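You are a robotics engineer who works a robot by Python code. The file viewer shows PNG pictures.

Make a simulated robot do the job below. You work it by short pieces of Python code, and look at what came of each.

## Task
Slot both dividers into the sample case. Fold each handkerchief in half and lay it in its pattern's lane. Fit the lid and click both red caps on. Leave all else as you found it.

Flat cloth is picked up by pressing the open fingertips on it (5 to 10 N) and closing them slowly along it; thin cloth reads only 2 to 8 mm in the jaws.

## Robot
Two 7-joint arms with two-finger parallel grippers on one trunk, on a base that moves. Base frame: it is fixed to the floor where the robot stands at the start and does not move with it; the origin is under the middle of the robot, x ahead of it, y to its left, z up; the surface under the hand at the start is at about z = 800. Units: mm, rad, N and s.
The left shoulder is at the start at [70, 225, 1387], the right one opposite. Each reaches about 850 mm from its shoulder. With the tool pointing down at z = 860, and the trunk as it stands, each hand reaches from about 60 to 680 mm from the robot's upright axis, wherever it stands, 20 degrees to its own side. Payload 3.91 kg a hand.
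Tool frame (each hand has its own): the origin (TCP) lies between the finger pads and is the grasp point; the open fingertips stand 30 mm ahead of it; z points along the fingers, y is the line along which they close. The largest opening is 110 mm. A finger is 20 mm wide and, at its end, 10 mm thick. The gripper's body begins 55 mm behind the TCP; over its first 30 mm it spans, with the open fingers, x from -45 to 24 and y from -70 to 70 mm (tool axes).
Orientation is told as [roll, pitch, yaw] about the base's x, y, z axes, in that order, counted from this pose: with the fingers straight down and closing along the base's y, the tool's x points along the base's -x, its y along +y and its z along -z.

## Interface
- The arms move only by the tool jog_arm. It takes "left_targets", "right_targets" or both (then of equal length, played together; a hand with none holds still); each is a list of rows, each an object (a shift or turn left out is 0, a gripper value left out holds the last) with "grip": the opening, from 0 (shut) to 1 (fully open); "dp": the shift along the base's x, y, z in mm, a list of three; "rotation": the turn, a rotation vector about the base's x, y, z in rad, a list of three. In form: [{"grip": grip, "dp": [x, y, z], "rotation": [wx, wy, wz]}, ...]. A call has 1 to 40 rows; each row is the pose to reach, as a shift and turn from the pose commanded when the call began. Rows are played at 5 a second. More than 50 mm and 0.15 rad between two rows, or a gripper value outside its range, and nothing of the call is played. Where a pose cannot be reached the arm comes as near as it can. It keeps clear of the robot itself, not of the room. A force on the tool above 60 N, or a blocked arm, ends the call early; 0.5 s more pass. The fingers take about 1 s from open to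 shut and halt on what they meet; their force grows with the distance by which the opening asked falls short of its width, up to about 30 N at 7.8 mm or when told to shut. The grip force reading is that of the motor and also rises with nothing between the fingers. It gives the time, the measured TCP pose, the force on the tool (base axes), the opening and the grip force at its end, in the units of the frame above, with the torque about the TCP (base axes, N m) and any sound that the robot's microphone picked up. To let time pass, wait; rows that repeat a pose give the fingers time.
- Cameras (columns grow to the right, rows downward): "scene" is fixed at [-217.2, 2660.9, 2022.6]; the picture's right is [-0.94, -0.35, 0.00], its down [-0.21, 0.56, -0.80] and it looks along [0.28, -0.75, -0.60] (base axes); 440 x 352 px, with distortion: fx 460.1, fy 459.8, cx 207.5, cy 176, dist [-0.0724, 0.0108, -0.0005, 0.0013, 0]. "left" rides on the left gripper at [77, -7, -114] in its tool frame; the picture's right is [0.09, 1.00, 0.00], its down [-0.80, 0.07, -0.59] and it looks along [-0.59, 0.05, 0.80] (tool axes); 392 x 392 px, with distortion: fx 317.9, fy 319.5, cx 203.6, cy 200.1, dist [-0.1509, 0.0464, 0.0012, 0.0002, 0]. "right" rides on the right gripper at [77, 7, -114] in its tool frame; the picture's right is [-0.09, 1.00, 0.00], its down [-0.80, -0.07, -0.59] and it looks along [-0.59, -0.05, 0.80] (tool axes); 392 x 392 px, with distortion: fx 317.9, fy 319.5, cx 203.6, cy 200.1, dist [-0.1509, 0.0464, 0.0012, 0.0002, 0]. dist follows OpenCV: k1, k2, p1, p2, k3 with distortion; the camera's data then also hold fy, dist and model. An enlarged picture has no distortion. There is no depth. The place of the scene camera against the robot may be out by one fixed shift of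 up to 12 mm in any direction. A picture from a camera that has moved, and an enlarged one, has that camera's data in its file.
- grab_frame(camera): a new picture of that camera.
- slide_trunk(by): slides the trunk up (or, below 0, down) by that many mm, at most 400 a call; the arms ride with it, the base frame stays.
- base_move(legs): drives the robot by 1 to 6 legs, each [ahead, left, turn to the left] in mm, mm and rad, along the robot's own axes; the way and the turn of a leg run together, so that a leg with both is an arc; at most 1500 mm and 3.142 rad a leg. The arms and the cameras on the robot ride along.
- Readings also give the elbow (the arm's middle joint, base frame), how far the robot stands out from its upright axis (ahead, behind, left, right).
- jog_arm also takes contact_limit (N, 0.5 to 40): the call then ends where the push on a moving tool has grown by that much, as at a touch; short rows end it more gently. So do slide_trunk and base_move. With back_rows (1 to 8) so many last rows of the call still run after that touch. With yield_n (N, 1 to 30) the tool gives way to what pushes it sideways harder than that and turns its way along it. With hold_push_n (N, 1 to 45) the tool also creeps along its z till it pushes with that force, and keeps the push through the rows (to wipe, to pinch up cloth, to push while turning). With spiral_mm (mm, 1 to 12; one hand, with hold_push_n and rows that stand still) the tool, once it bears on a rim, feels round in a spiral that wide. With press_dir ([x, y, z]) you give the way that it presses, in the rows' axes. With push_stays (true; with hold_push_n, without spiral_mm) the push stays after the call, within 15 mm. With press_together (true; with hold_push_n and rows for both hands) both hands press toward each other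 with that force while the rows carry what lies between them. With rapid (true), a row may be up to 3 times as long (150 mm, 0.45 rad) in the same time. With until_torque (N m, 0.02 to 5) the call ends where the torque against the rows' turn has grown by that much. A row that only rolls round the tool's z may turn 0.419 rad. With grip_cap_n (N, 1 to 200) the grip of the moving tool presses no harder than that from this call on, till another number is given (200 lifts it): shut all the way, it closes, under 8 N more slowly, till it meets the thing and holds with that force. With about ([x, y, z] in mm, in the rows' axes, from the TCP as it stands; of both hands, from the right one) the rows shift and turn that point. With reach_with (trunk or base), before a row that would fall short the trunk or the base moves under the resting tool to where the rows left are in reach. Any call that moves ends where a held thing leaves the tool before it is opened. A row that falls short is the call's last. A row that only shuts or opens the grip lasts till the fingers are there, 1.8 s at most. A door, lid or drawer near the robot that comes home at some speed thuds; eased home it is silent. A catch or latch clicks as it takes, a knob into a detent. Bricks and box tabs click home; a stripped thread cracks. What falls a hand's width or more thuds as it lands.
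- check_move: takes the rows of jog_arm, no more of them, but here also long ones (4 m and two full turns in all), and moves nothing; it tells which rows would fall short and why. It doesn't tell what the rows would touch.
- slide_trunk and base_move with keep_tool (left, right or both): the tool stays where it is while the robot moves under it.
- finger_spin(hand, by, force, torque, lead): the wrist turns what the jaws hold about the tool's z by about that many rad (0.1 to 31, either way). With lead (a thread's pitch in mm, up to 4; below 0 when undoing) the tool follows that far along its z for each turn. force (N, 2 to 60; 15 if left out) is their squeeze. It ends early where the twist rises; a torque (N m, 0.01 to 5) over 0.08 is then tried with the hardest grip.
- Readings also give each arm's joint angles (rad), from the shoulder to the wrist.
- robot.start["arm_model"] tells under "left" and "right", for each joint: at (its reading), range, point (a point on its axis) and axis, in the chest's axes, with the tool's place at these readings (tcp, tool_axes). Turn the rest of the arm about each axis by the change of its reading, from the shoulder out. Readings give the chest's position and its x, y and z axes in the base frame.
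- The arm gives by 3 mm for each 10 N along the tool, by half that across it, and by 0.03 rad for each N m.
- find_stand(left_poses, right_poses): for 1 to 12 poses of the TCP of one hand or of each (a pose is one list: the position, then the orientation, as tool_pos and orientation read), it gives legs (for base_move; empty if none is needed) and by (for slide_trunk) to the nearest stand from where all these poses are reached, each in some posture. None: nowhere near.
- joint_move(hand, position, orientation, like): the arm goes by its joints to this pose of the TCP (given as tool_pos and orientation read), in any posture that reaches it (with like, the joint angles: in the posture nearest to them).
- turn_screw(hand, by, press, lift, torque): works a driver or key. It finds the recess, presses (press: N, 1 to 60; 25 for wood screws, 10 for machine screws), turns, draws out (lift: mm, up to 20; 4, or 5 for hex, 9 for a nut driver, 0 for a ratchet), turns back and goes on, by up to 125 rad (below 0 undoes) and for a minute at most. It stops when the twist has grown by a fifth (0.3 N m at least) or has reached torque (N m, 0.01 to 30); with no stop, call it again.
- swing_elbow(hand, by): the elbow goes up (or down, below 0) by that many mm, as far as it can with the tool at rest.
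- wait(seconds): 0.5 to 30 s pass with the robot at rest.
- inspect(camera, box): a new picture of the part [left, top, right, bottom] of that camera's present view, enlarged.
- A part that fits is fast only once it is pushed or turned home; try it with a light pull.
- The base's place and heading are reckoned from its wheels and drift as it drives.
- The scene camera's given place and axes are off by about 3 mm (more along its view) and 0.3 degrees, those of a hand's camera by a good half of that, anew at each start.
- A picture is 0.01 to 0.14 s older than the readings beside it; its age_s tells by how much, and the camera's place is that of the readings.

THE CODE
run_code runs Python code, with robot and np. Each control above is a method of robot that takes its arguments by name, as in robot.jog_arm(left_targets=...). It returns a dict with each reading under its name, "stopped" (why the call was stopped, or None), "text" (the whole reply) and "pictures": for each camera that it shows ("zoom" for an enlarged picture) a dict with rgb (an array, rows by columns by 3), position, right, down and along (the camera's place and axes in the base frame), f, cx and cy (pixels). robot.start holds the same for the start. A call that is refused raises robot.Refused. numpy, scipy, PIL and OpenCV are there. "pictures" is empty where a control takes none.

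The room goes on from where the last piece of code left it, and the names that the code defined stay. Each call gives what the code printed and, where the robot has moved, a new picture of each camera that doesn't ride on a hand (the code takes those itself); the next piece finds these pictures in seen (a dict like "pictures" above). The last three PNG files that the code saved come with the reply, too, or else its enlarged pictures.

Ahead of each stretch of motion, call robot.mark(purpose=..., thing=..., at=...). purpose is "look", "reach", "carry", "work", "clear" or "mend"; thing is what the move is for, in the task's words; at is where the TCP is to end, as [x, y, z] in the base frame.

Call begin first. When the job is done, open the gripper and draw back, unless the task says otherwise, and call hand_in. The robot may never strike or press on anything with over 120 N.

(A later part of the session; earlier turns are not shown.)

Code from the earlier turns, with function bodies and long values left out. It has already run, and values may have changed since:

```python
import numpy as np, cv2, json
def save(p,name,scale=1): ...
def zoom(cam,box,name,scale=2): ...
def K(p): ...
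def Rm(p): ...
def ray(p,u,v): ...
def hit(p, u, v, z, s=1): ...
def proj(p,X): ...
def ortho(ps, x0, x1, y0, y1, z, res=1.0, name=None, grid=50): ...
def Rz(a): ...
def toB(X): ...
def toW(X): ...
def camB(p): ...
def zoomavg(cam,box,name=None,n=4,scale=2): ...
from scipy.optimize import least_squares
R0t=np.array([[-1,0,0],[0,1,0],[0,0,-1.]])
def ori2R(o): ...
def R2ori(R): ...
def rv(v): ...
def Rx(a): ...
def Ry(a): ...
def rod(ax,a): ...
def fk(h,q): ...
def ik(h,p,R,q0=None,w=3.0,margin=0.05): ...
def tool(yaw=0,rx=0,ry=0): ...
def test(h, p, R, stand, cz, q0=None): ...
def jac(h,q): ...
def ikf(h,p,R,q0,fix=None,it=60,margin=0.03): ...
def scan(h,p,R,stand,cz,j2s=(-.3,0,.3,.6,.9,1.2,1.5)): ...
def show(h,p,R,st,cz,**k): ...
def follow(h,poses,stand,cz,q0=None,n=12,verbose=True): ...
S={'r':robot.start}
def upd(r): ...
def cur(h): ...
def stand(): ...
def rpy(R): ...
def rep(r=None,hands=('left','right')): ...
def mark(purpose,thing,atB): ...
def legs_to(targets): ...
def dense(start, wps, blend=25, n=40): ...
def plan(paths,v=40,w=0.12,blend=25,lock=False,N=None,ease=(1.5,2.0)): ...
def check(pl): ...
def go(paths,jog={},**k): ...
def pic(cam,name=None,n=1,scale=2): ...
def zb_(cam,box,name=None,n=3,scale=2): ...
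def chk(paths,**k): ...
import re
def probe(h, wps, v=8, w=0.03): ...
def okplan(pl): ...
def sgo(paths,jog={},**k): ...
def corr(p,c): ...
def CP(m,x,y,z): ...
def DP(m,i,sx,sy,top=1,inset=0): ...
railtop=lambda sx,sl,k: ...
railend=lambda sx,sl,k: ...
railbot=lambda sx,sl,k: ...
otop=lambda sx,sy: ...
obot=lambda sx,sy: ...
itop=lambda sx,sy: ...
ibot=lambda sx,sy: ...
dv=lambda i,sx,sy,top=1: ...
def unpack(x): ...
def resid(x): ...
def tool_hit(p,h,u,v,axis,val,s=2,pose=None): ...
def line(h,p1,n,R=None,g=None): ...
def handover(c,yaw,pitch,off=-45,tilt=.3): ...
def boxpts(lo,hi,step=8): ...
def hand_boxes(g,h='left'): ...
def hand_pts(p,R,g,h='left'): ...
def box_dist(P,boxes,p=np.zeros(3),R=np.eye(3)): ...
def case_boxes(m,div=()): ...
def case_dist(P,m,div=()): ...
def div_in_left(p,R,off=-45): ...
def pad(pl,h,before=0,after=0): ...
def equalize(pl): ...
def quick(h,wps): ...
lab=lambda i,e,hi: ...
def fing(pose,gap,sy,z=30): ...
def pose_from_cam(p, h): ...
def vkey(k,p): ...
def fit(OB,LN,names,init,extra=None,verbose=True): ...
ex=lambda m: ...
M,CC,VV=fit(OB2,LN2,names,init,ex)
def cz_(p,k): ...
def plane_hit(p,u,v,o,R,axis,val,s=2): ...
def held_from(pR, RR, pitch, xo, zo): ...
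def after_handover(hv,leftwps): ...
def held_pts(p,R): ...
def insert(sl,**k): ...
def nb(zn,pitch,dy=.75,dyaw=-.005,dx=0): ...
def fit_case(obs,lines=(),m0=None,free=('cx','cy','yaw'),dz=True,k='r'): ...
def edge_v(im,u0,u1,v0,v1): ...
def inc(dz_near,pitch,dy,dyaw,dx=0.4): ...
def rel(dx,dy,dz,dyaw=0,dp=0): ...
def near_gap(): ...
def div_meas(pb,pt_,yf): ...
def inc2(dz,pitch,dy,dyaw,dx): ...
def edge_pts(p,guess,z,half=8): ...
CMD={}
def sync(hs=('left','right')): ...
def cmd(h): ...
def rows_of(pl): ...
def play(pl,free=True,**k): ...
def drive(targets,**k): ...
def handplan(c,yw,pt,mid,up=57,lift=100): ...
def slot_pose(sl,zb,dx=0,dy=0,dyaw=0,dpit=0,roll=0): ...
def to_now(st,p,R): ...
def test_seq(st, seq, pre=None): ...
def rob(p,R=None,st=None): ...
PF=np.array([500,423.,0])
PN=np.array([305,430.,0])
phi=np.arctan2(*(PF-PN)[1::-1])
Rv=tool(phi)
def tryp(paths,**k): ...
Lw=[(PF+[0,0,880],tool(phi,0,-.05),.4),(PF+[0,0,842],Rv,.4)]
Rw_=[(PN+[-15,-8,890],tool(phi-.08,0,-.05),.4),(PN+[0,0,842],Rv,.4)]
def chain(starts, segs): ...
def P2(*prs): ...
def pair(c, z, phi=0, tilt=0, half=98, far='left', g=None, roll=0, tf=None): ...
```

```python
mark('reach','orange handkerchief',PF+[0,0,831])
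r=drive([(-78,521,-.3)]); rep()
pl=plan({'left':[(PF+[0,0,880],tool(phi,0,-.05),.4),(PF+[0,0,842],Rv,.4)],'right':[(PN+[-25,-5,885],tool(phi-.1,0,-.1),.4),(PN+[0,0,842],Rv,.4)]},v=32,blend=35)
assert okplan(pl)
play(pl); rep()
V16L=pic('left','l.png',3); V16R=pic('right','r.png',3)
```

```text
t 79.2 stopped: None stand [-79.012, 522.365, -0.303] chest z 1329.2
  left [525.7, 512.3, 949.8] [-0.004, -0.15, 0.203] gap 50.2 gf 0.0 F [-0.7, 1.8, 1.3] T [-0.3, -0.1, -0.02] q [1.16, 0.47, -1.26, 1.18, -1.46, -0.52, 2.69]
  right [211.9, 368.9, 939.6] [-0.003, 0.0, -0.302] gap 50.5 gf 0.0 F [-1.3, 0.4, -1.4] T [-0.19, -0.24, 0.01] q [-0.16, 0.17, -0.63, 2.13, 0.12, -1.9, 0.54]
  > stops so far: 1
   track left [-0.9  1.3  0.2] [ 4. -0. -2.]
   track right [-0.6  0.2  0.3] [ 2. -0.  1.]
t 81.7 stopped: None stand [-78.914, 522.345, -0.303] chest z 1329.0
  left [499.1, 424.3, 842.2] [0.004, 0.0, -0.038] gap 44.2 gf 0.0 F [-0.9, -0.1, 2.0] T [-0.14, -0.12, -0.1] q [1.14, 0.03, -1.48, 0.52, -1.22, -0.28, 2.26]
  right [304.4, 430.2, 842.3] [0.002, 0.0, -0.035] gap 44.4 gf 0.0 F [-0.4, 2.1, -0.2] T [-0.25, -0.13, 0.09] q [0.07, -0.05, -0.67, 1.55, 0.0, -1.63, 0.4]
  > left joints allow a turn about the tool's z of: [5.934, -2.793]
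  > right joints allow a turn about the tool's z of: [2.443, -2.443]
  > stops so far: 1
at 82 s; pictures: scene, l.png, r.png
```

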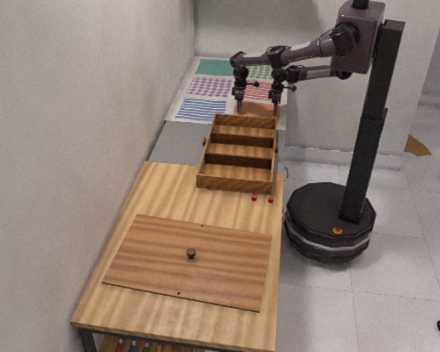

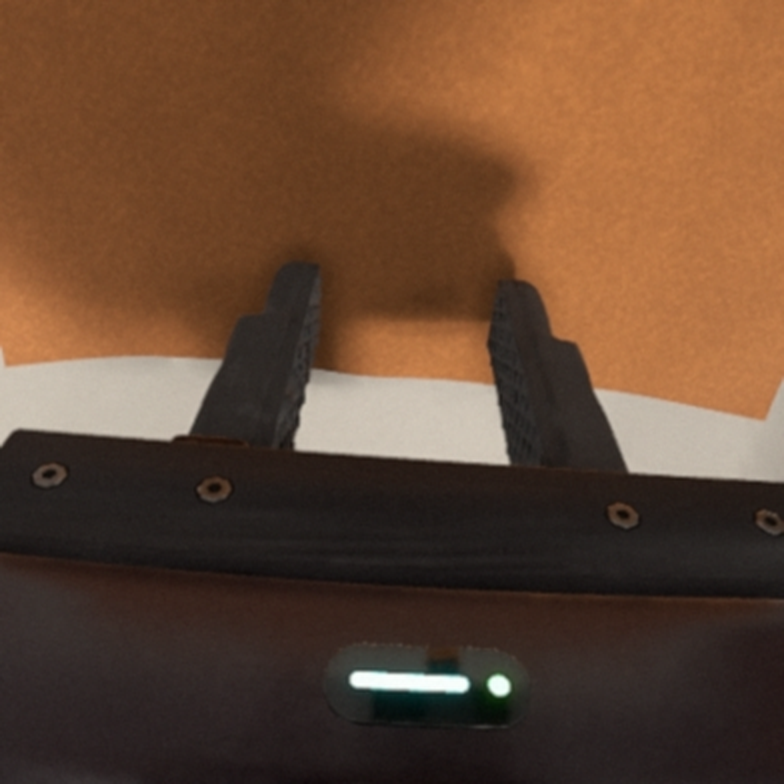

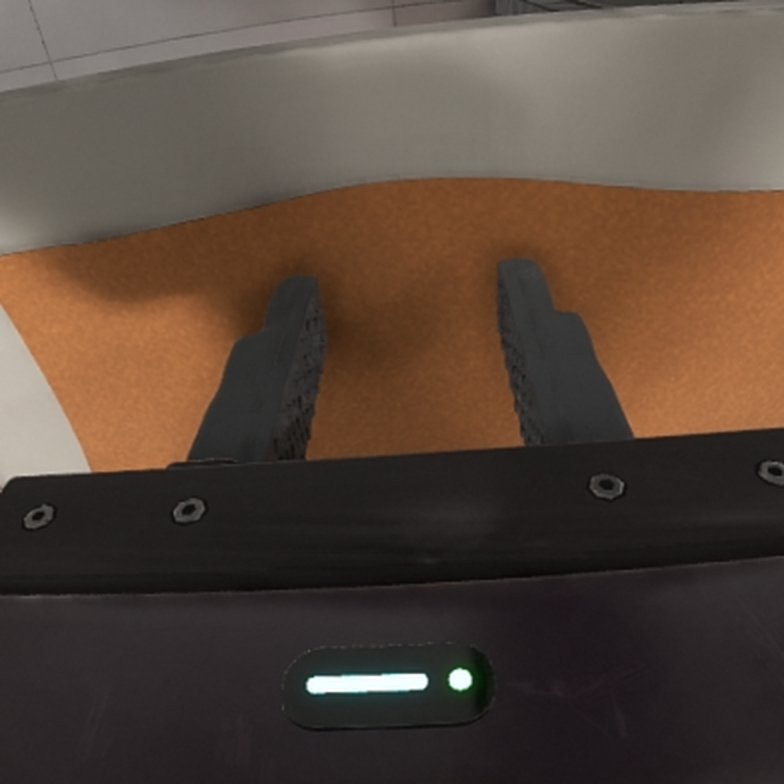

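```python
l=cz_(V16L,'l'); r_=cz_(V16R,'r')
print('far corners',hit(l,4,366,801.5,2),hit(l,766,420,801.5,2),'far edge',hit(l,405,377,801.5,2))
print('near edge',hit(r_,410,179,801.5,2),'right edge',hit(r_,0,305,801.5,2),hit(r_,50,385,801.5,2),hit(r_,91,471,801.5,2))
ortho([r_],240,420,280,580,801.5,.4,'o1.png',20)
```

```text
far corners [528.7  300.04 801.5 ] [537.54 545.85 801.5 ] far edge [527.08 425.74 801.5 ]
near edge [274.29 433.66 801.5 ] right edge [292.83 309.55 801.5 ] [322.22 312.49 801.5 ] [359.02 310.63 801.5 ]
at 82 s; pictures: o1.png
```

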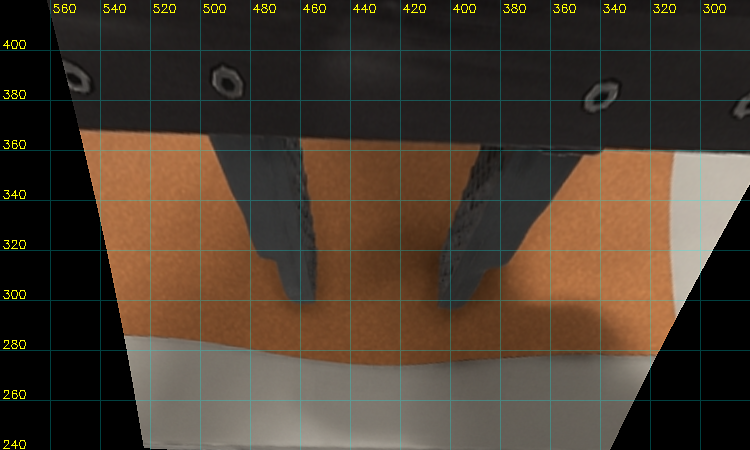

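```python
PN2=np.array([303,434.3,836.]); PF2=np.array([500,424.2,836.]); Rv2=tool(-.045)
pl={'left':[(PF2,Rv2,.4)]*6,'right':[(PN2,Rv2,.4)]*6}
mark('work','orange handkerchief',PF2-[0,0,5]); r=play(pl,hold_push_n=7); rep()
```

```text
t 83.4 stopped: None stand [-78.914, 522.345, -0.303] chest z 1329.1
  left [499.2, 425.2, 833.2] [-0.005, 0.0, -0.045] gap 44.2 gf 0.1 F [-0.8, -1.7, 2.6] T [0.03, -0.17, 0.05] q [1.13, 0.01, -1.48, 0.48, -1.2, -0.26, 2.22]
  right [302.8, 434.6, 831.3] [0.0, 0.0, -0.043] gap 44.4 gf 0.0 F [-3.5, -1.6, 7.5] T [0.05, -0.27, 0.08] q [0.07, -0.06, -0.68, 1.51, 0.01, -1.6, 0.42]
  > left joints allow a turn about the tool's z of: [5.934, -2.793]
  > right joints allow a turn about the tool's z of: [1.92, -4.712]
  > stops so far: 1
at 83 s; pictures: scene
```

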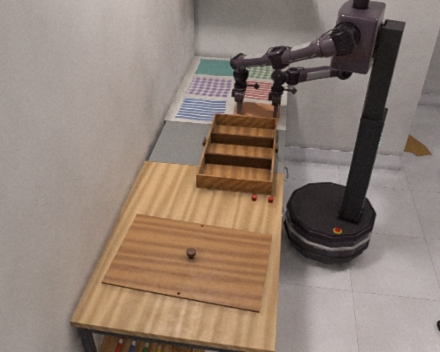

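```python
pl={h:[CMD[h]+(.4,)]*5 for h in ('left','right')}
r=play(pl,hold_push_n=7); rep()
```

```text
t 84.7 stopped: None stand [-78.914, 522.345, -0.303] chest z 1329.1
  left [499.4, 424.3, 831.3] [0.0, -0.002, -0.045] gap 44.2 gf 0.0 F [-1.3, 0.5, 7.1] T [-0.14, -0.32, 0.08] q [1.13, -0.01, -1.49, 0.44, -1.19, -0.26, 2.21]
  right [303.1, 434.7, 831.3] [0.0, 0.0, -0.043] gap 44.4 gf 0.0 F [-3.6, -1.3, 7.3] T [0.12, -0.23, 0.07] q [0.07, -0.06, -0.68, 1.51, 0.01, -1.6, 0.42]
  > left joints allow a turn about the tool's z of: [5.934, -2.793]
  > right joints allow a turn about the tool's z of: [1.92, -4.712]
  > stops so far: 1
at 85 s; pictures: scene
```

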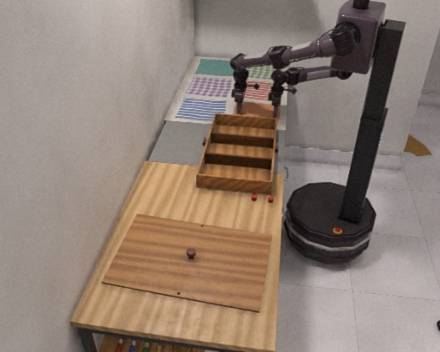

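```python
gs=list(np.linspace(.4,0,9)[1:])+[0.]
pl={h:[CMD[h]+(g,) for g in gs] for h in ('left','right')}
r=play(pl,hold_push_n=7); rep()
V17L=pic('left','l.png',3); V17R=pic('right','r.png',3); zb_('scene',[215,75,305,135],'z1.png');
```

```text
t 92.4 stopped: None stand [-78.914, 522.345, -0.303] chest z 1329.1
  left [499.2, 423.9, 831.3] [0.0, -0.002, -0.049] gap 1.9 gf 29.7 F [-2.9, 1.3, 6.4] T [-0.2, -0.28, 0.06] q [1.13, -0.02, -1.49, 0.43, -1.19, -0.26, 2.2]
  right [303.3, 434.9, 831.4] [0.002, -0.007, -0.047] gap 5.2 gf 3.1 F [-2.5, 0.3, 6.8] T [-0.01, -0.27, 0.03] q [0.07, -0.05, -0.68, 1.51, 0.01, -1.59, 0.42]
  > left joints allow a turn about the tool's z of: [5.934, -2.793]
  > right joints allow a turn about the tool's z of: [1.92, -4.712]
  > stops so far: 1
at 92 s; pictures: scene, l.png, r.png, z1.png
```

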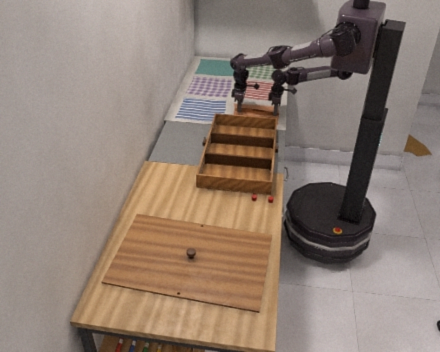

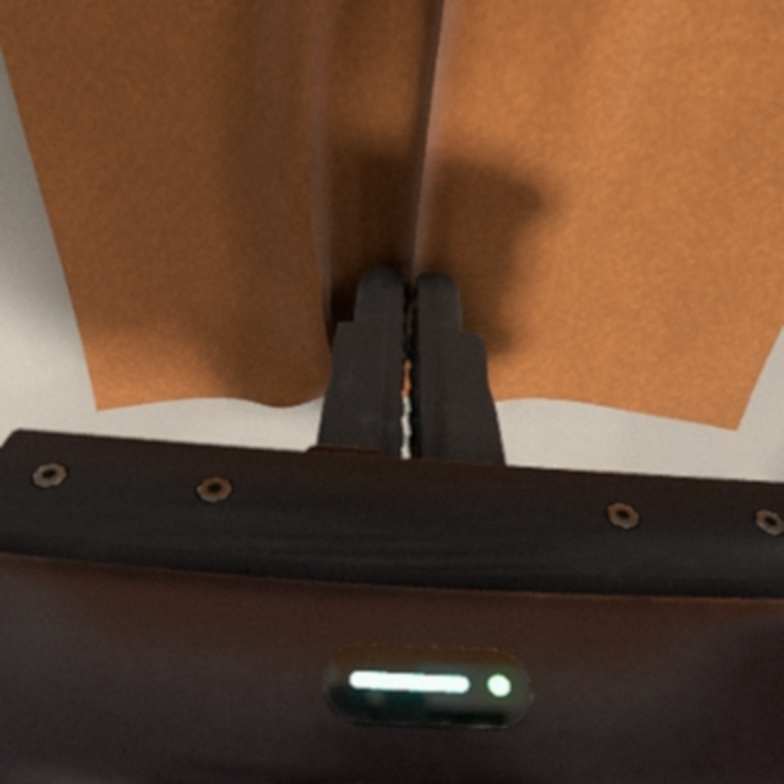

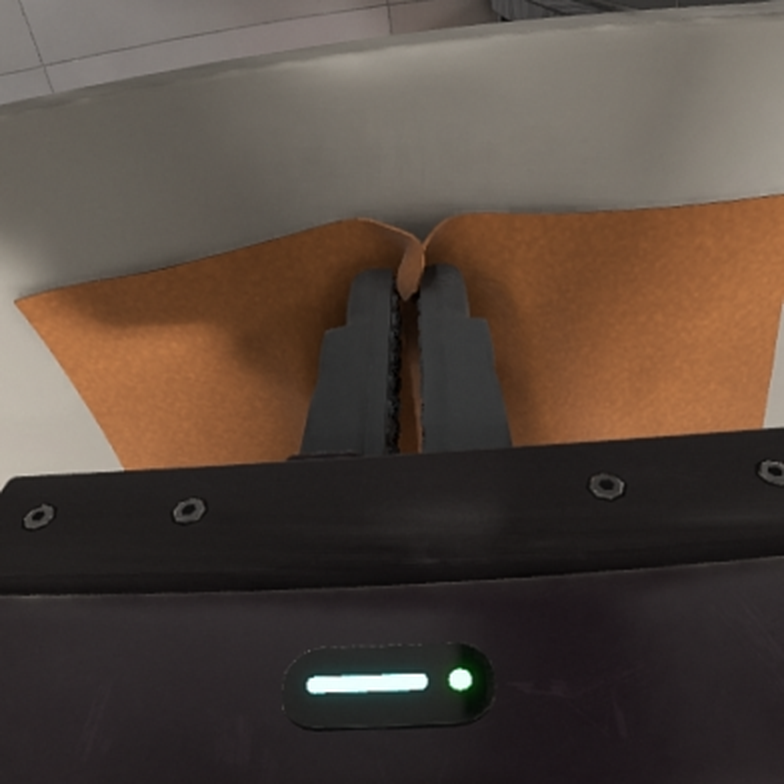

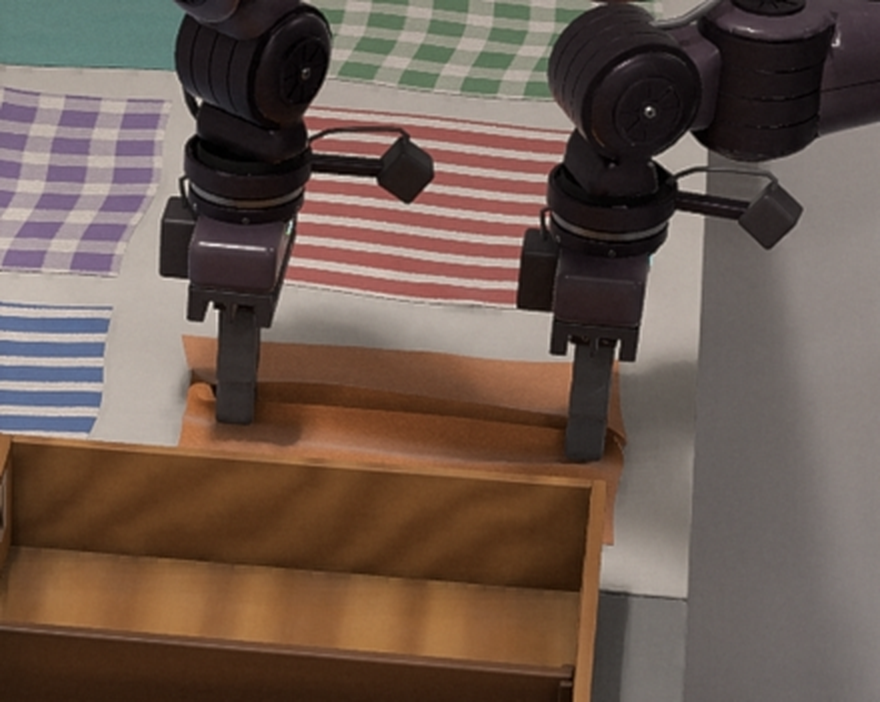

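```python
print(r['text'])
l=cz_(V17L,'l'); r_=cz_(V17R,'r')
print('far corners',hit(l,98,410,801.5,2),hit(l,738,429,801.5,2),'edges',hit(l,0,50,801.5,2),hit(l,50,230,801.5,2),hit(l,783,333,801.5,2))
print('near',hit(r_,15,301,801.5,2),hit(r_,125,469,801.5,2),hit(r_,783,245,801.5,2),hit(r_,765,428,801.5,2))
zb_('left',[130,60,290,220],'z1.png'); zb_('right',[140,85,270,215],'z2.png'); zb_('scene',[230,95,290,130],'z3.png');
```

```text
time_s: 92.4
left_tool_pos: [403.2, 516.1, 831.3]
left_orientation: [0.0, -0.002, 0.155]
left_ft_force: [-3.1, 0.7, 6.4]
left_mean force: [-2.6, 0.52, 6.78]
left_wrist_torque: [-0.14, -0.31, 0.06]
left_finger_gap: 1.9
left_grip_force: 29.7
left_joint angles: [1.126, -0.016, -1.487, 0.431, -1.19, -0.258, 2.199]
left_elbow: [177.0, 661.0, 1202.0]
right_tool_pos: [209.1, 487.2, 831.4]
right_orientation: [0.002, -0.007, 0.157]
right_ft_force: [-2.5, -0.2, 6.8]
right_mean force: [-2.22, -0.62, 6.9]
right_wrist_torque: [0.05, -0.27, 0.03]
right_finger_gap: 5.2
right_grip_force: 3.1
right_joint angles: [0.07, -0.054, -0.681, 1.511, 0.012, -1.59, 0.417]
right_elbow: [-95.0, 288.0, 1032.0]
left joints allow a turn about the tool's z of: [5.934, -2.793]
right joints allow a turn about the tool's z of: [1.92, -4.712]
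trunk travel left (down, up): [-824.0, 116.0]
robot x, y, heading: [-182.9, 495.6, -0.099]
stands out: [640.0, 260.0, 280.0, 290.0]
chest position: [-179.2, 493.5, 1329.1]
chest axes: [[0.9954, -0.0954, -0.0023], [0.0954, 0.9954, -0.0003], [0.0023, 0.0001, 1.0]]
stops so far: 1
far corners [535.39 332.89 801.5 ] [534.55 528.24 801.5 ] edges [436.54 332.69 801.5 ] [478.6  333.76 801.5 ] [500.18 529.58 801.5 ]
near [285.37 328.9  801.5 ] [348.12 335.88 801.5 ] [297.02 532.17 801.5 ] [358.85 539.38 801.5 ]
at 92 s; pictures: z1.png, z2.png, z3.png
```

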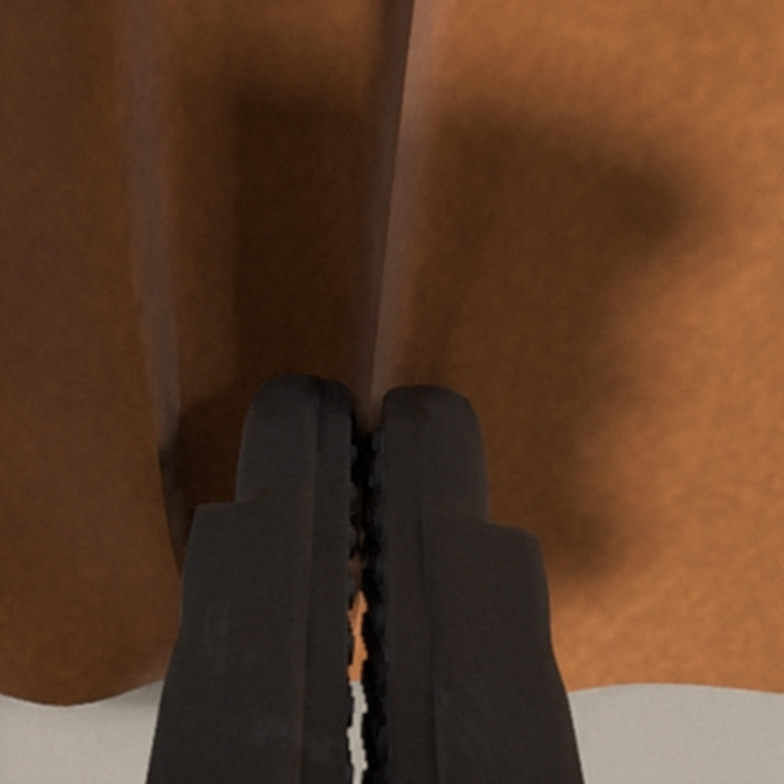

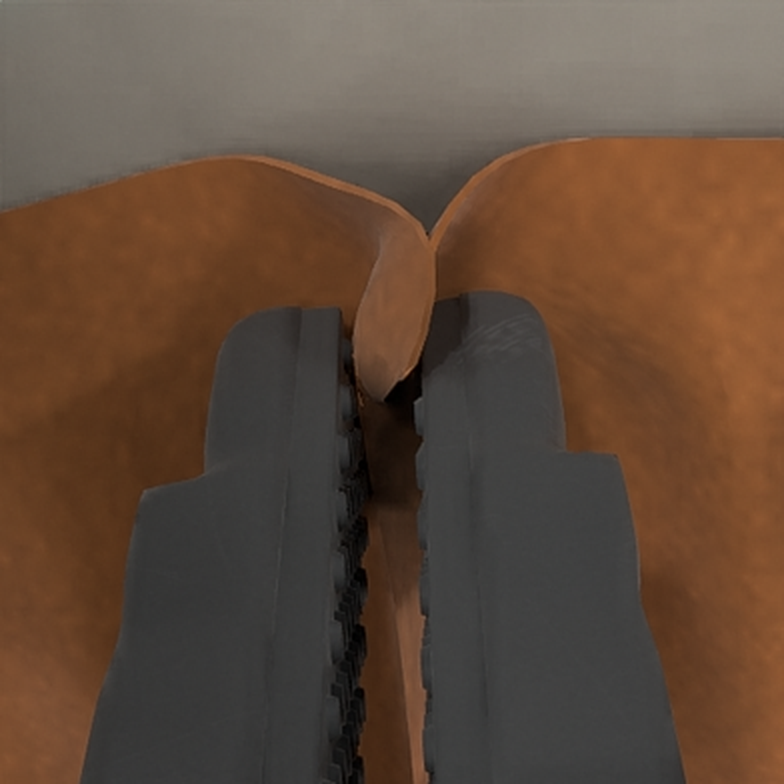

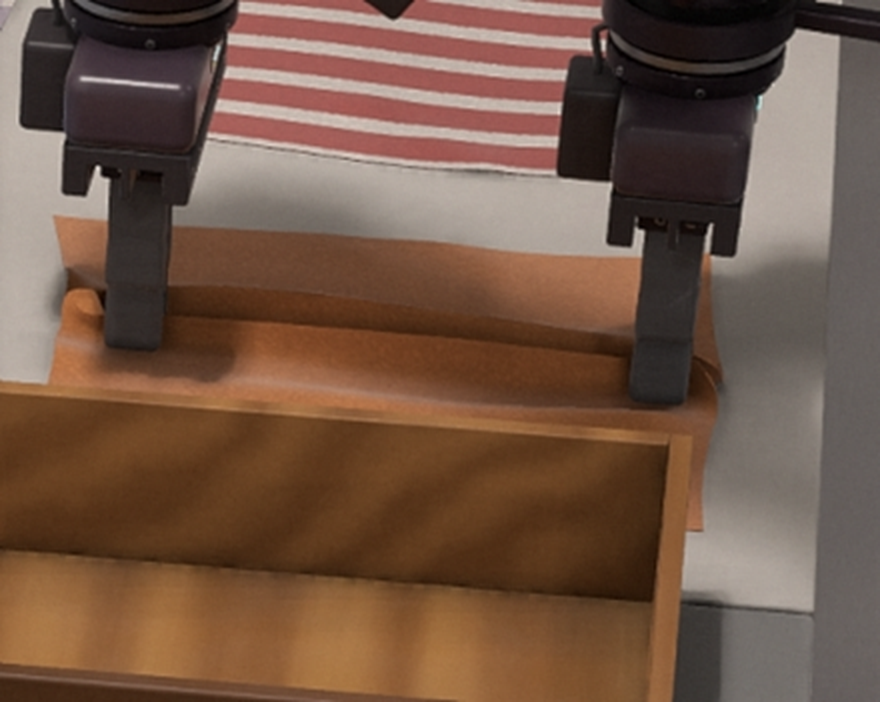

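```python
r=upd(robot.wait(seconds=.5)); rep()
if r['right_grip_force']<20:
    r=play({'right':[CMD['right']+(0.,)]},free=False); rep()
```

```text
t 92.9 stopped: None stand [-78.914, 522.345, -0.303] chest z 1329.1
  left [499.2, 423.9, 831.3] [0.0, -0.002, -0.049] gap 1.9 gf 29.3 F [-2.9, 1.3, 6.3] T [-0.22, -0.27, 0.05] q [1.13, -0.01, -1.49, 0.43, -1.19, -0.26, 2.2]
  right [303.3, 434.9, 831.4] [0.002, -0.007, -0.047] gap 5.2 gf 2.8 F [-2.6, 0.4, 6.7] T [-0.0, -0.31, 0.02] q [0.07, -0.05, -0.68, 1.51, 0.01, -1.59, 0.42]
  > stops so far: 1
   track right [0. 0. 0.] [0. 0. 0.]
t 93.2 stopped: None stand [-78.914, 522.345, -0.303] chest z 1329.1
  left [499.2, 423.9, 831.3] [0.0, -0.002, -0.049] gap 1.9 gf 30.4 F [-2.8, 1.2, 6.4] T [-0.21, -0.27, 0.05] q [1.13, -0.01, -1.49, 0.43, -1.19, -0.26, 2.2]
  right [303.3, 434.9, 831.4] [0.002, -0.007, -0.047] gap 5.2 gf 2.6 F [-2.6, 0.4, 6.9] T [-0.01, -0.3, 0.02] q [0.07, -0.05, -0.68, 1.51, 0.01, -1.59, 0.42]
  > right joints allow a turn about the tool's z of: [1.92, -4.712]
  > stops so far: 1
at 93 s; pictures: scene
```

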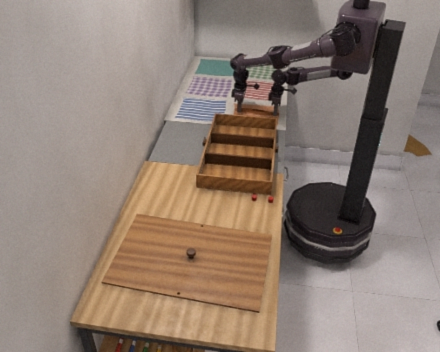

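```python
mark('mend','orange handkerchief',CMD['right'][0])
r=play({'right':[CMD['right']+(.085,),CMD['right']+(0.,)]},free=False); rep()
```

```text
track right [ 0.5 -0.1  0.1] [ 0.  3. -2.]
t 99.4 stopped: None stand [-78.914, 522.345, -0.303] chest z 1329.1
  left [499.6, 423.7, 831.3] [-0.002, -0.004, -0.049] gap 1.9 gf 29.5 F [-2.4, 0.5, 9.4] T [-0.24, -0.34, 0.05] q [1.13, -0.01, -1.48, 0.45, -1.19, -0.26, 2.21]
  right [303.8, 434.8, 831.5] [0.002, -0.004, -0.049] gap 2.1 gf 14.0 F [-0.6, -1.2, 0.2] T [-0.01, -0.28, -0.05] q [0.07, -0.05, -0.68, 1.51, 0.01, -1.59, 0.42]
  > right joints allow a turn about the tool's z of: [1.92, -4.712]
  > stops so far: 1
at 99 s; pictures: scene
```

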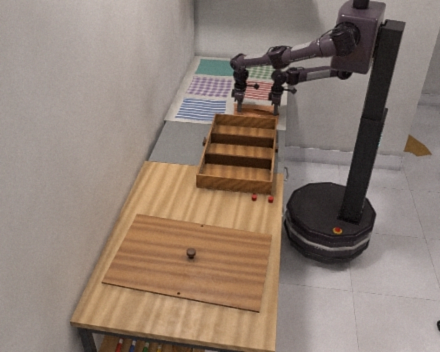

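```python
V17R=pic('right','r.png',3); zb_('right',[140,85,270,215],'z2.png'); zb_('scene',[230,95,290,130],'z3.png');
```

```text
at 99 s; pictures: r.png, z2.png, z3.png
```

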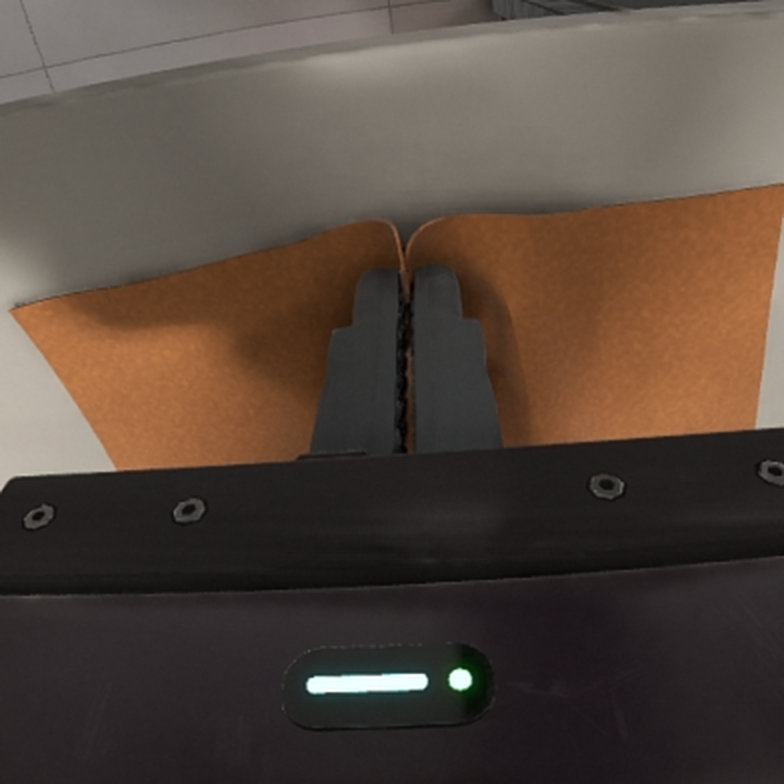

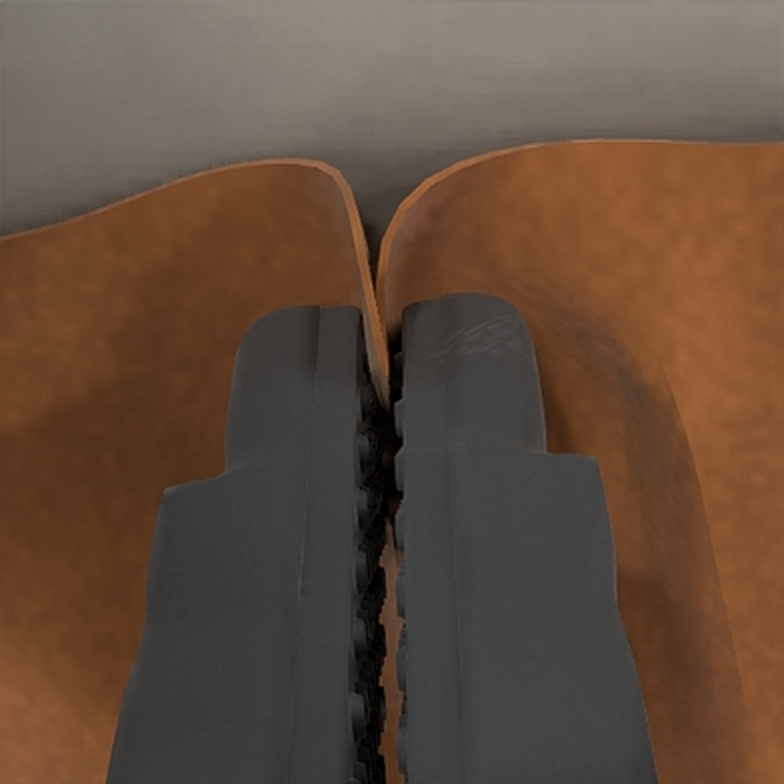

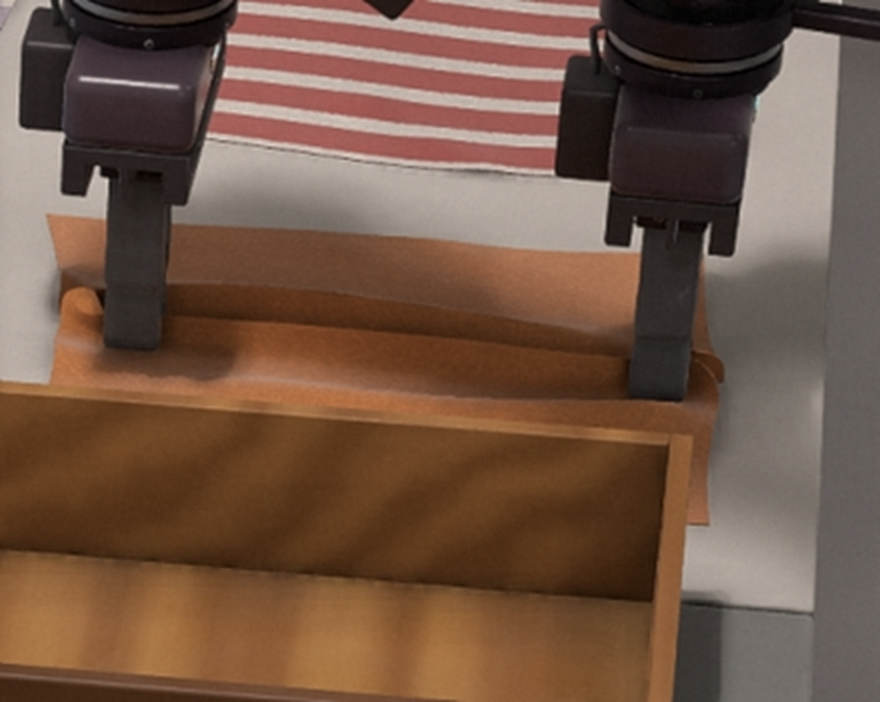

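```python
def tips(h): p,R=cur(h); return p+30*R[:,2]
def pairnow():
    a,b=tips('left'),tips('right'); d=a-b; return (a+b)/2,np.arctan2(d[1],d[0]),np.linalg.norm(d[:2])/2
c0,ph0,hf=pairnow(); print(c0,ph0,hf)
w=P2(pair(c0+[3,0,0],865,ph0*.8,.15,hf),pair((c0[0]+20,c0[1]),925,-.03,.28,hf),pair((440,c0[1]+3),985,-.012,.37,hf))
pl=plan(w,v=20,lock=True); assert okplan(pl)
mark('work','orange handkerchief',w['left'][-1][0]); play(pl); rep()
V18L=pic('left','l.png',3); V18R=pic('right','r.png',3); K1=zb_('scene',[205,65,295,135],'z1.png');
```

```text
[401.81 429.24 801.4 ] -0.05683458816863817 98.06351666326258
   track left [-0.2  0.5 -2.8] [-2.  6.  3.]
   track right [-0.1 -0.3 -5. ] [-3. 10. -3.]
t 102.8 stopped: None stand [-78.914, 522.345, -0.303] chest z 1328.6
  left [530.2, 431.6, 1011.2] [-0.002, -0.253, -0.009] gap 1.9 gf 29.4 F [-3.1, 0.2, 0.6] T [-0.08, 0.03, -0.01] q [1.43, 0.31, -1.53, 1.17, -1.4, -0.36, 2.69]
  right [331.0, 433.2, 1008.0] [-0.003, -0.36, -0.014] gap 2.1 gf 14.2 F [-1.9, 0.5, -2.6] T [-0.25, -0.75, -0.11] q [0.19, 0.08, -0.82, 1.99, 0.03, -1.75, 0.52]
  > left joints allow a turn about the tool's z of: [6.109, -0.349]
  > right joints allow a turn about the tool's z of: [3.142, -0.175]
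  > stops so far: 1
at 103 s; pictures: scene, l.png, r.png, z1.png
```

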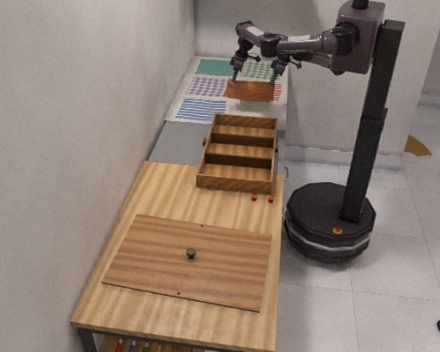

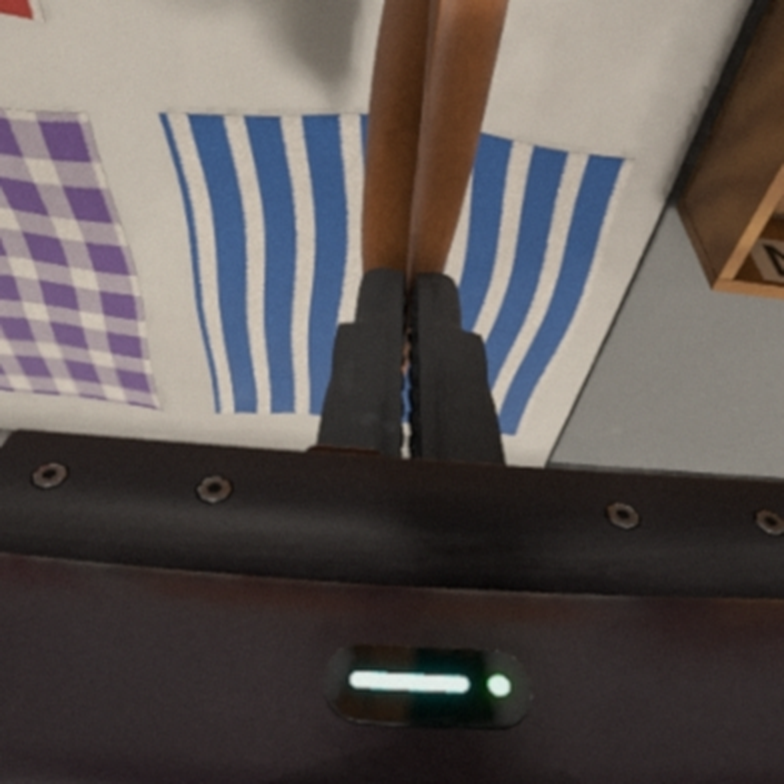

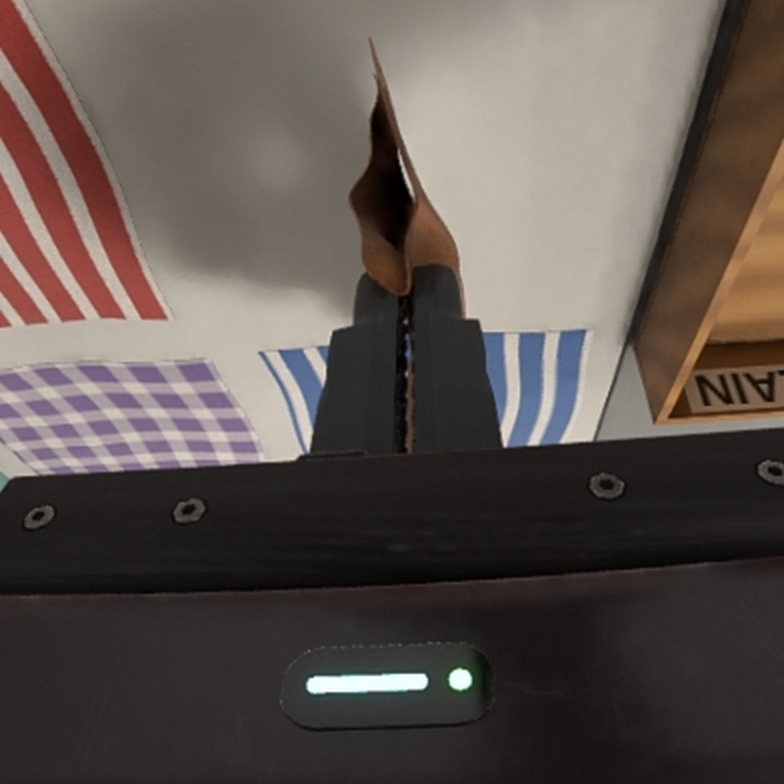

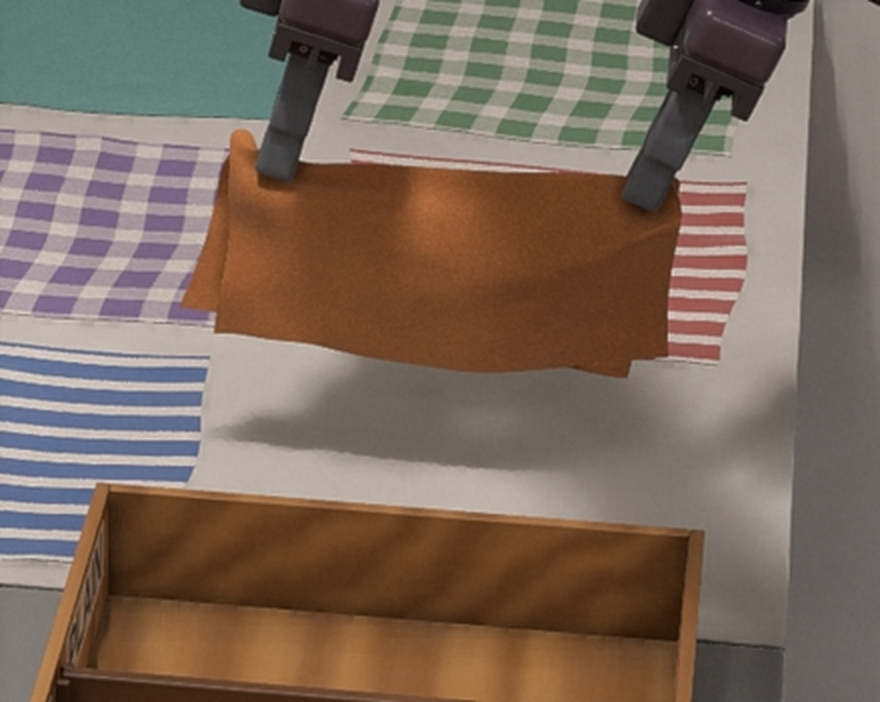

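```python
sync()
cA=hit(cz_(V18R,'r'),657,421,869.5,2); cB=hit(cz_(V18L,'l'),714,288,869.5,2); print(cA,cB,CP(M,160,-270,69.5))
print('wall line',hit(cz_(V18R,'r'),783,130,869.5,2),hit(cz_(V18R,'r'),720,280,869.5,2))
def laypath(cx,y0,yaw,hf,zf=806,L=104,roll=.3,sgn=1,drag=6,t0=.37):
    # y0: where the free edges are to lie; tips end L further on
    A=Rz(yaw); o=np.array([cx,y0,0]); W=[]
    for s,z,tl,ro in ((-drag-3,L+14,.72,0),(8,L-6,.62,.1),(38,L-36,.45,.4),(72,L-68,.25,.75),(L-6,12,.08,1),(L,7,0,1)):
        c=o+A@[0,sgn*s,0]; W.append(pair(c,zf+z,yaw,t0*tl,hf,roll=-sgn*roll*ro,g=0.))
    return W
for endrel in (-75,-95,-115):
    st2=(-68,730-endrel,-.3)
    W=laypath(452,626,-.012,hf)
    print(endrel,chain({h:cur(h) for h in ('left','right')},[(st2,P2(*W),{'n':5})]))
```

```text
[605.59 584.99 869.5 ] [609.88 585.07 869.5 ] [613.35 593.8  869.4 ]
wall line [373.95 587.23 869.5 ] [463.8  586.38 869.5 ]
-75 (30, 'ok')
-95 (30, 'ok')
-115 (30, 'ok')
at 103 s; pictures: scene
```

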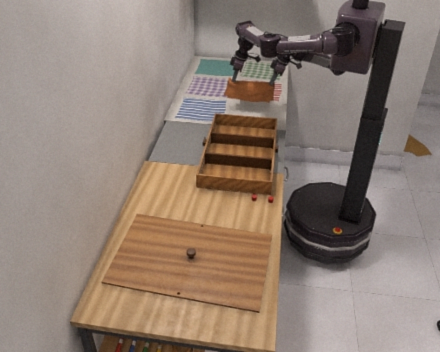

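```python
mark('carry','orange handkerchief',(550,707,1011))
r=drive([(-72,797,-.3)]); rep()
V19L=pic('left','l.png',3); V19R=pic('right','r.png',3); K1=zb_('scene',[195,85,295,165],'z1.png');
```

```text
t 105.5 stopped: None stand [-74.962, 802.125, -0.293] chest z 1328.6
  left [537.2, 718.4, 1011.3] [-0.003, -0.253, -0.003] gap 1.9 gf 29.9 F [-2.3, -0.8, 0.5] T [-0.09, 0.05, 0.08] q [1.43, 0.31, -1.53, 1.17, -1.4, -0.36, 2.69]
  right [337.0, 718.4, 1008.3] [-0.005, -0.359, -0.007] gap 2.1 gf 13.9 F [-0.4, 1.2, -3.9] T [-0.35, -0.7, -0.03] q [0.19, 0.08, -0.82, 1.99, 0.03, -1.75, 0.52]
  > stops so far: 1
at 107 s; pictures: scene, l.png, r.png, z1.png
```

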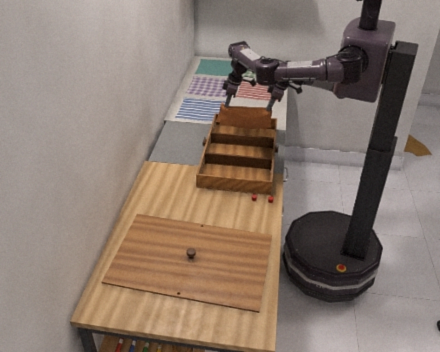

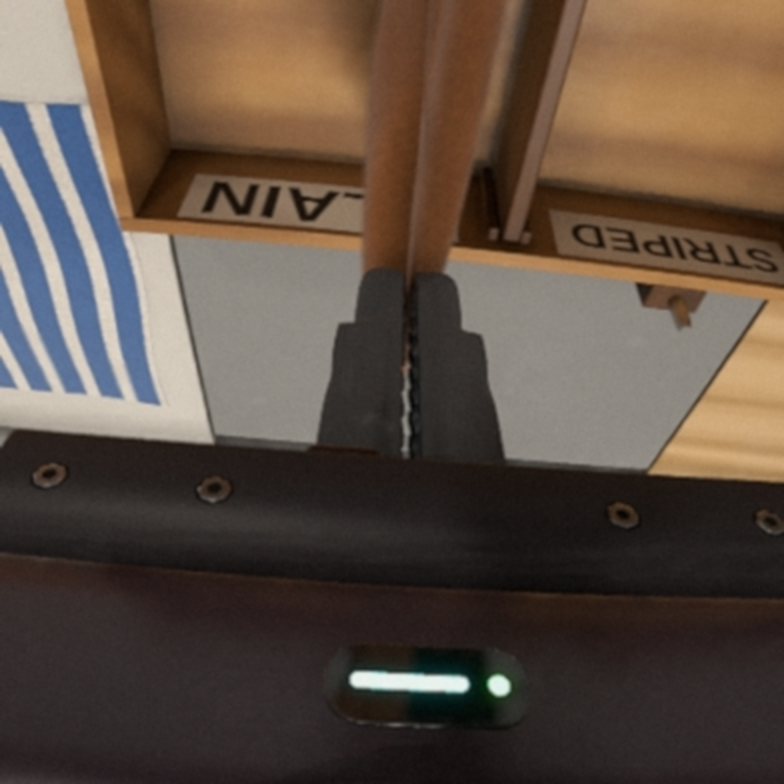

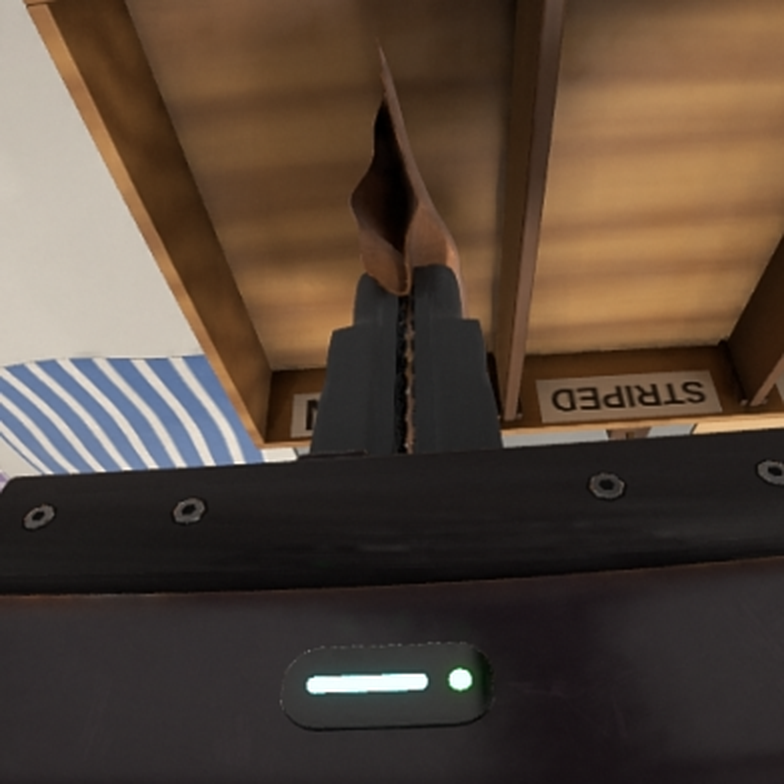

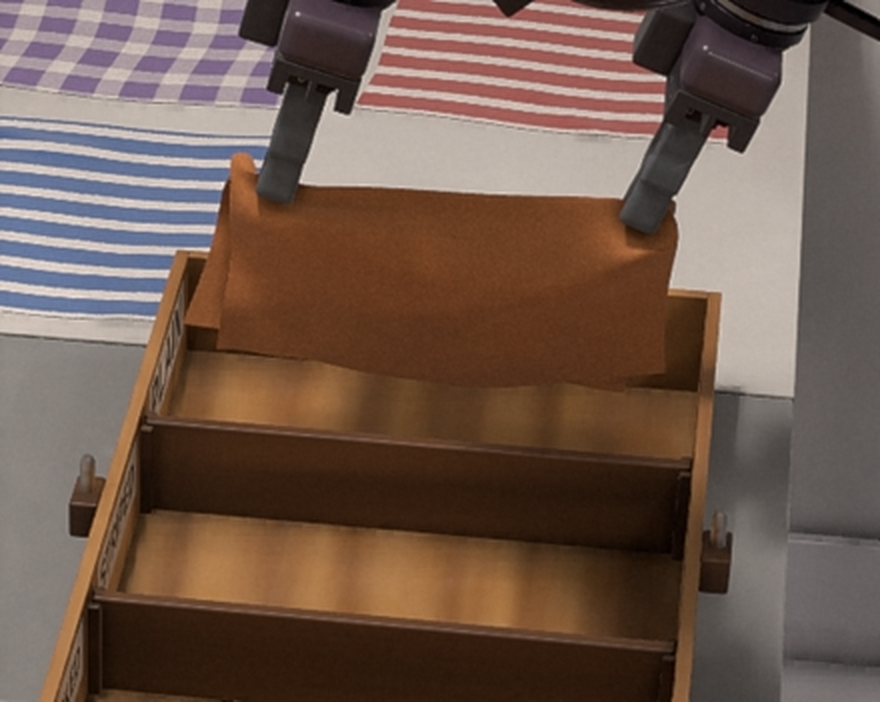

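```python
def locate(obs,m0=None):
    m0=dict(m0 or M)
    def res(x):
        m=dict(m0); m['cx']+=x[0]; m['cy']+=x[1]; m['yaw']+=x[2]
        return np.r_[np.concatenate([((proj(cz_(p,k),f(m))[0]+.5)*2-.5-[u,v])/2 for k,p,u,v,f in obs]),x[2]/.05]
    s=least_squares(res,np.zeros(3),x_scale=[1,1,.003],loss='soft_l1'); m=dict(m0); m['cx']+=s.x[0]; m['cy']+=s.x[1]; m['yaw']+=s.x[2]
    print('case',round(m['cx'],1),round(m['cy'],1),round(m['yaw'],4),'res px',np.round(2*s.fun[:-1]).astype(int)); return m
M0=dict(M)
M=locate([('l',V19L,122,230,otop(1,-1)),('l',V19L,133,218,itop(1,-1)),('l',V19L,172,149,ibot(1,-1)),('l',V19L,196,174,lab(-1,-1,0)),('l',V19L,178,218,lab(-1,-1,1)),('l',V19L,549,209,lab(0,-1,0)),('l',V19L,558,255,lab(0,-1,1)),
('r',V19R,38,3,itop(-1,-1)),('r',V19R,272,372,ibot(1,-1)),('r',V19R,536,380,lab(0,-1,0)),('r',V19R,709,370,lab(0,1,0)),('r',V19R,722,412,lab(0,1,1))])
c0,ph0,hf_=pairnow(); print(c0,ph0,hf_)
o=CP(M,-11,-177.7-63,0)
W=laypath(o[0],o[1],M['yaw'],hf)
w=P2(pair((o[0],o[1]+25),960,M['yaw'],.34,hf,g=0.),*W)
pl=plan(w,v=17,w=.06,lock=True,blend=22); print(okplan(pl),len(pl['left']))
for h in pl: print(np.round([case_dist(hand_pts(*x,h),M,(-1,1)) for x in pl[h]]))
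print(np.array([x[0]+30*x[1][:,2] for x in pl['right']]).round().T)
```

```text
case 457.2 858.9 -0.0164 res px [-4  3 -2  2 -2  0 -1  1 -3  0  0  0  1 -2  4 -1  2 -1  2  0  2 -1  3 -1]
[446.11 718.25 981.23] 0.0007256799715353573 98.55541272757858
True 19
[119. 121. 118. 111.  98.  85.  71.  56.  42.  35.  36.  43.  53.  46.  35.  24.  13.   5.   3.]
[111. 108. 103.  99.  94.  84.  70.  55.  41.  35.  35.  33.  32.  31.  30.  24.  13.   5.   3.]
[[347. 347. 346. 345. 345. 344. 344. 344. 344. 344. 345. 345. 345. 345. 345. 346. 346. 346. 346.]
 [713. 699. 683. 668. 653. 639. 627. 618. 621. 632. 643. 655. 666. 678. 689. 701. 712. 721. 724.]
 [979. 975. 971. 966. 961. 952. 941. 927. 912. 900. 889. 877. 866. 855. 845. 834. 823. 815. 813.]]
at 107 s; pictures: scene
```

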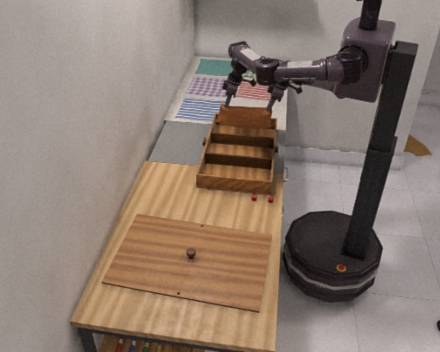

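```python
mark('carry','orange handkerchief',pl['left'][-1][0]); play(pl); rep()
V20L=pic('left','l.png',3); V20R=pic('right','r.png',3); K1=zb_('scene',[195,85,295,165],'z1.png');
```

```text
track left [ 0.2 -0.4 -0.5] [-2. -4.  3.]
   track right [-0.2 -0.9 -0.2] [-2. -3.  3.]
t 110.9 stopped: None stand [-74.962, 802.125, -0.295] chest z 1329.3
  left [542.4, 729.3, 841.2] [-0.302, -0.004, -0.014] gap 1.9 gf 30.3 F [-0.7, -0.4, 1.6] T [0.02, -0.06, 0.07] q [1.13, 0.26, -1.53, 0.69, -1.0, 0.03, 2.22]
  right [345.8, 732.0, 841.5] [-0.302, -0.003, -0.014] gap 2.1 gf 14.2 F [-0.1, 2.6, -1.3] T [-0.36, -0.15, 0.15] q [0.36, -0.09, -0.99, 1.25, 0.09, -1.72, 0.58]
  > left joints allow a turn about the tool's z of: [5.934, -2.443]
  > right joints allow a turn about the tool's z of: [0.873, -0.349]
  > stops so far: 1
at 111 s; pictures: scene, l.png, r.png, z1.png
```

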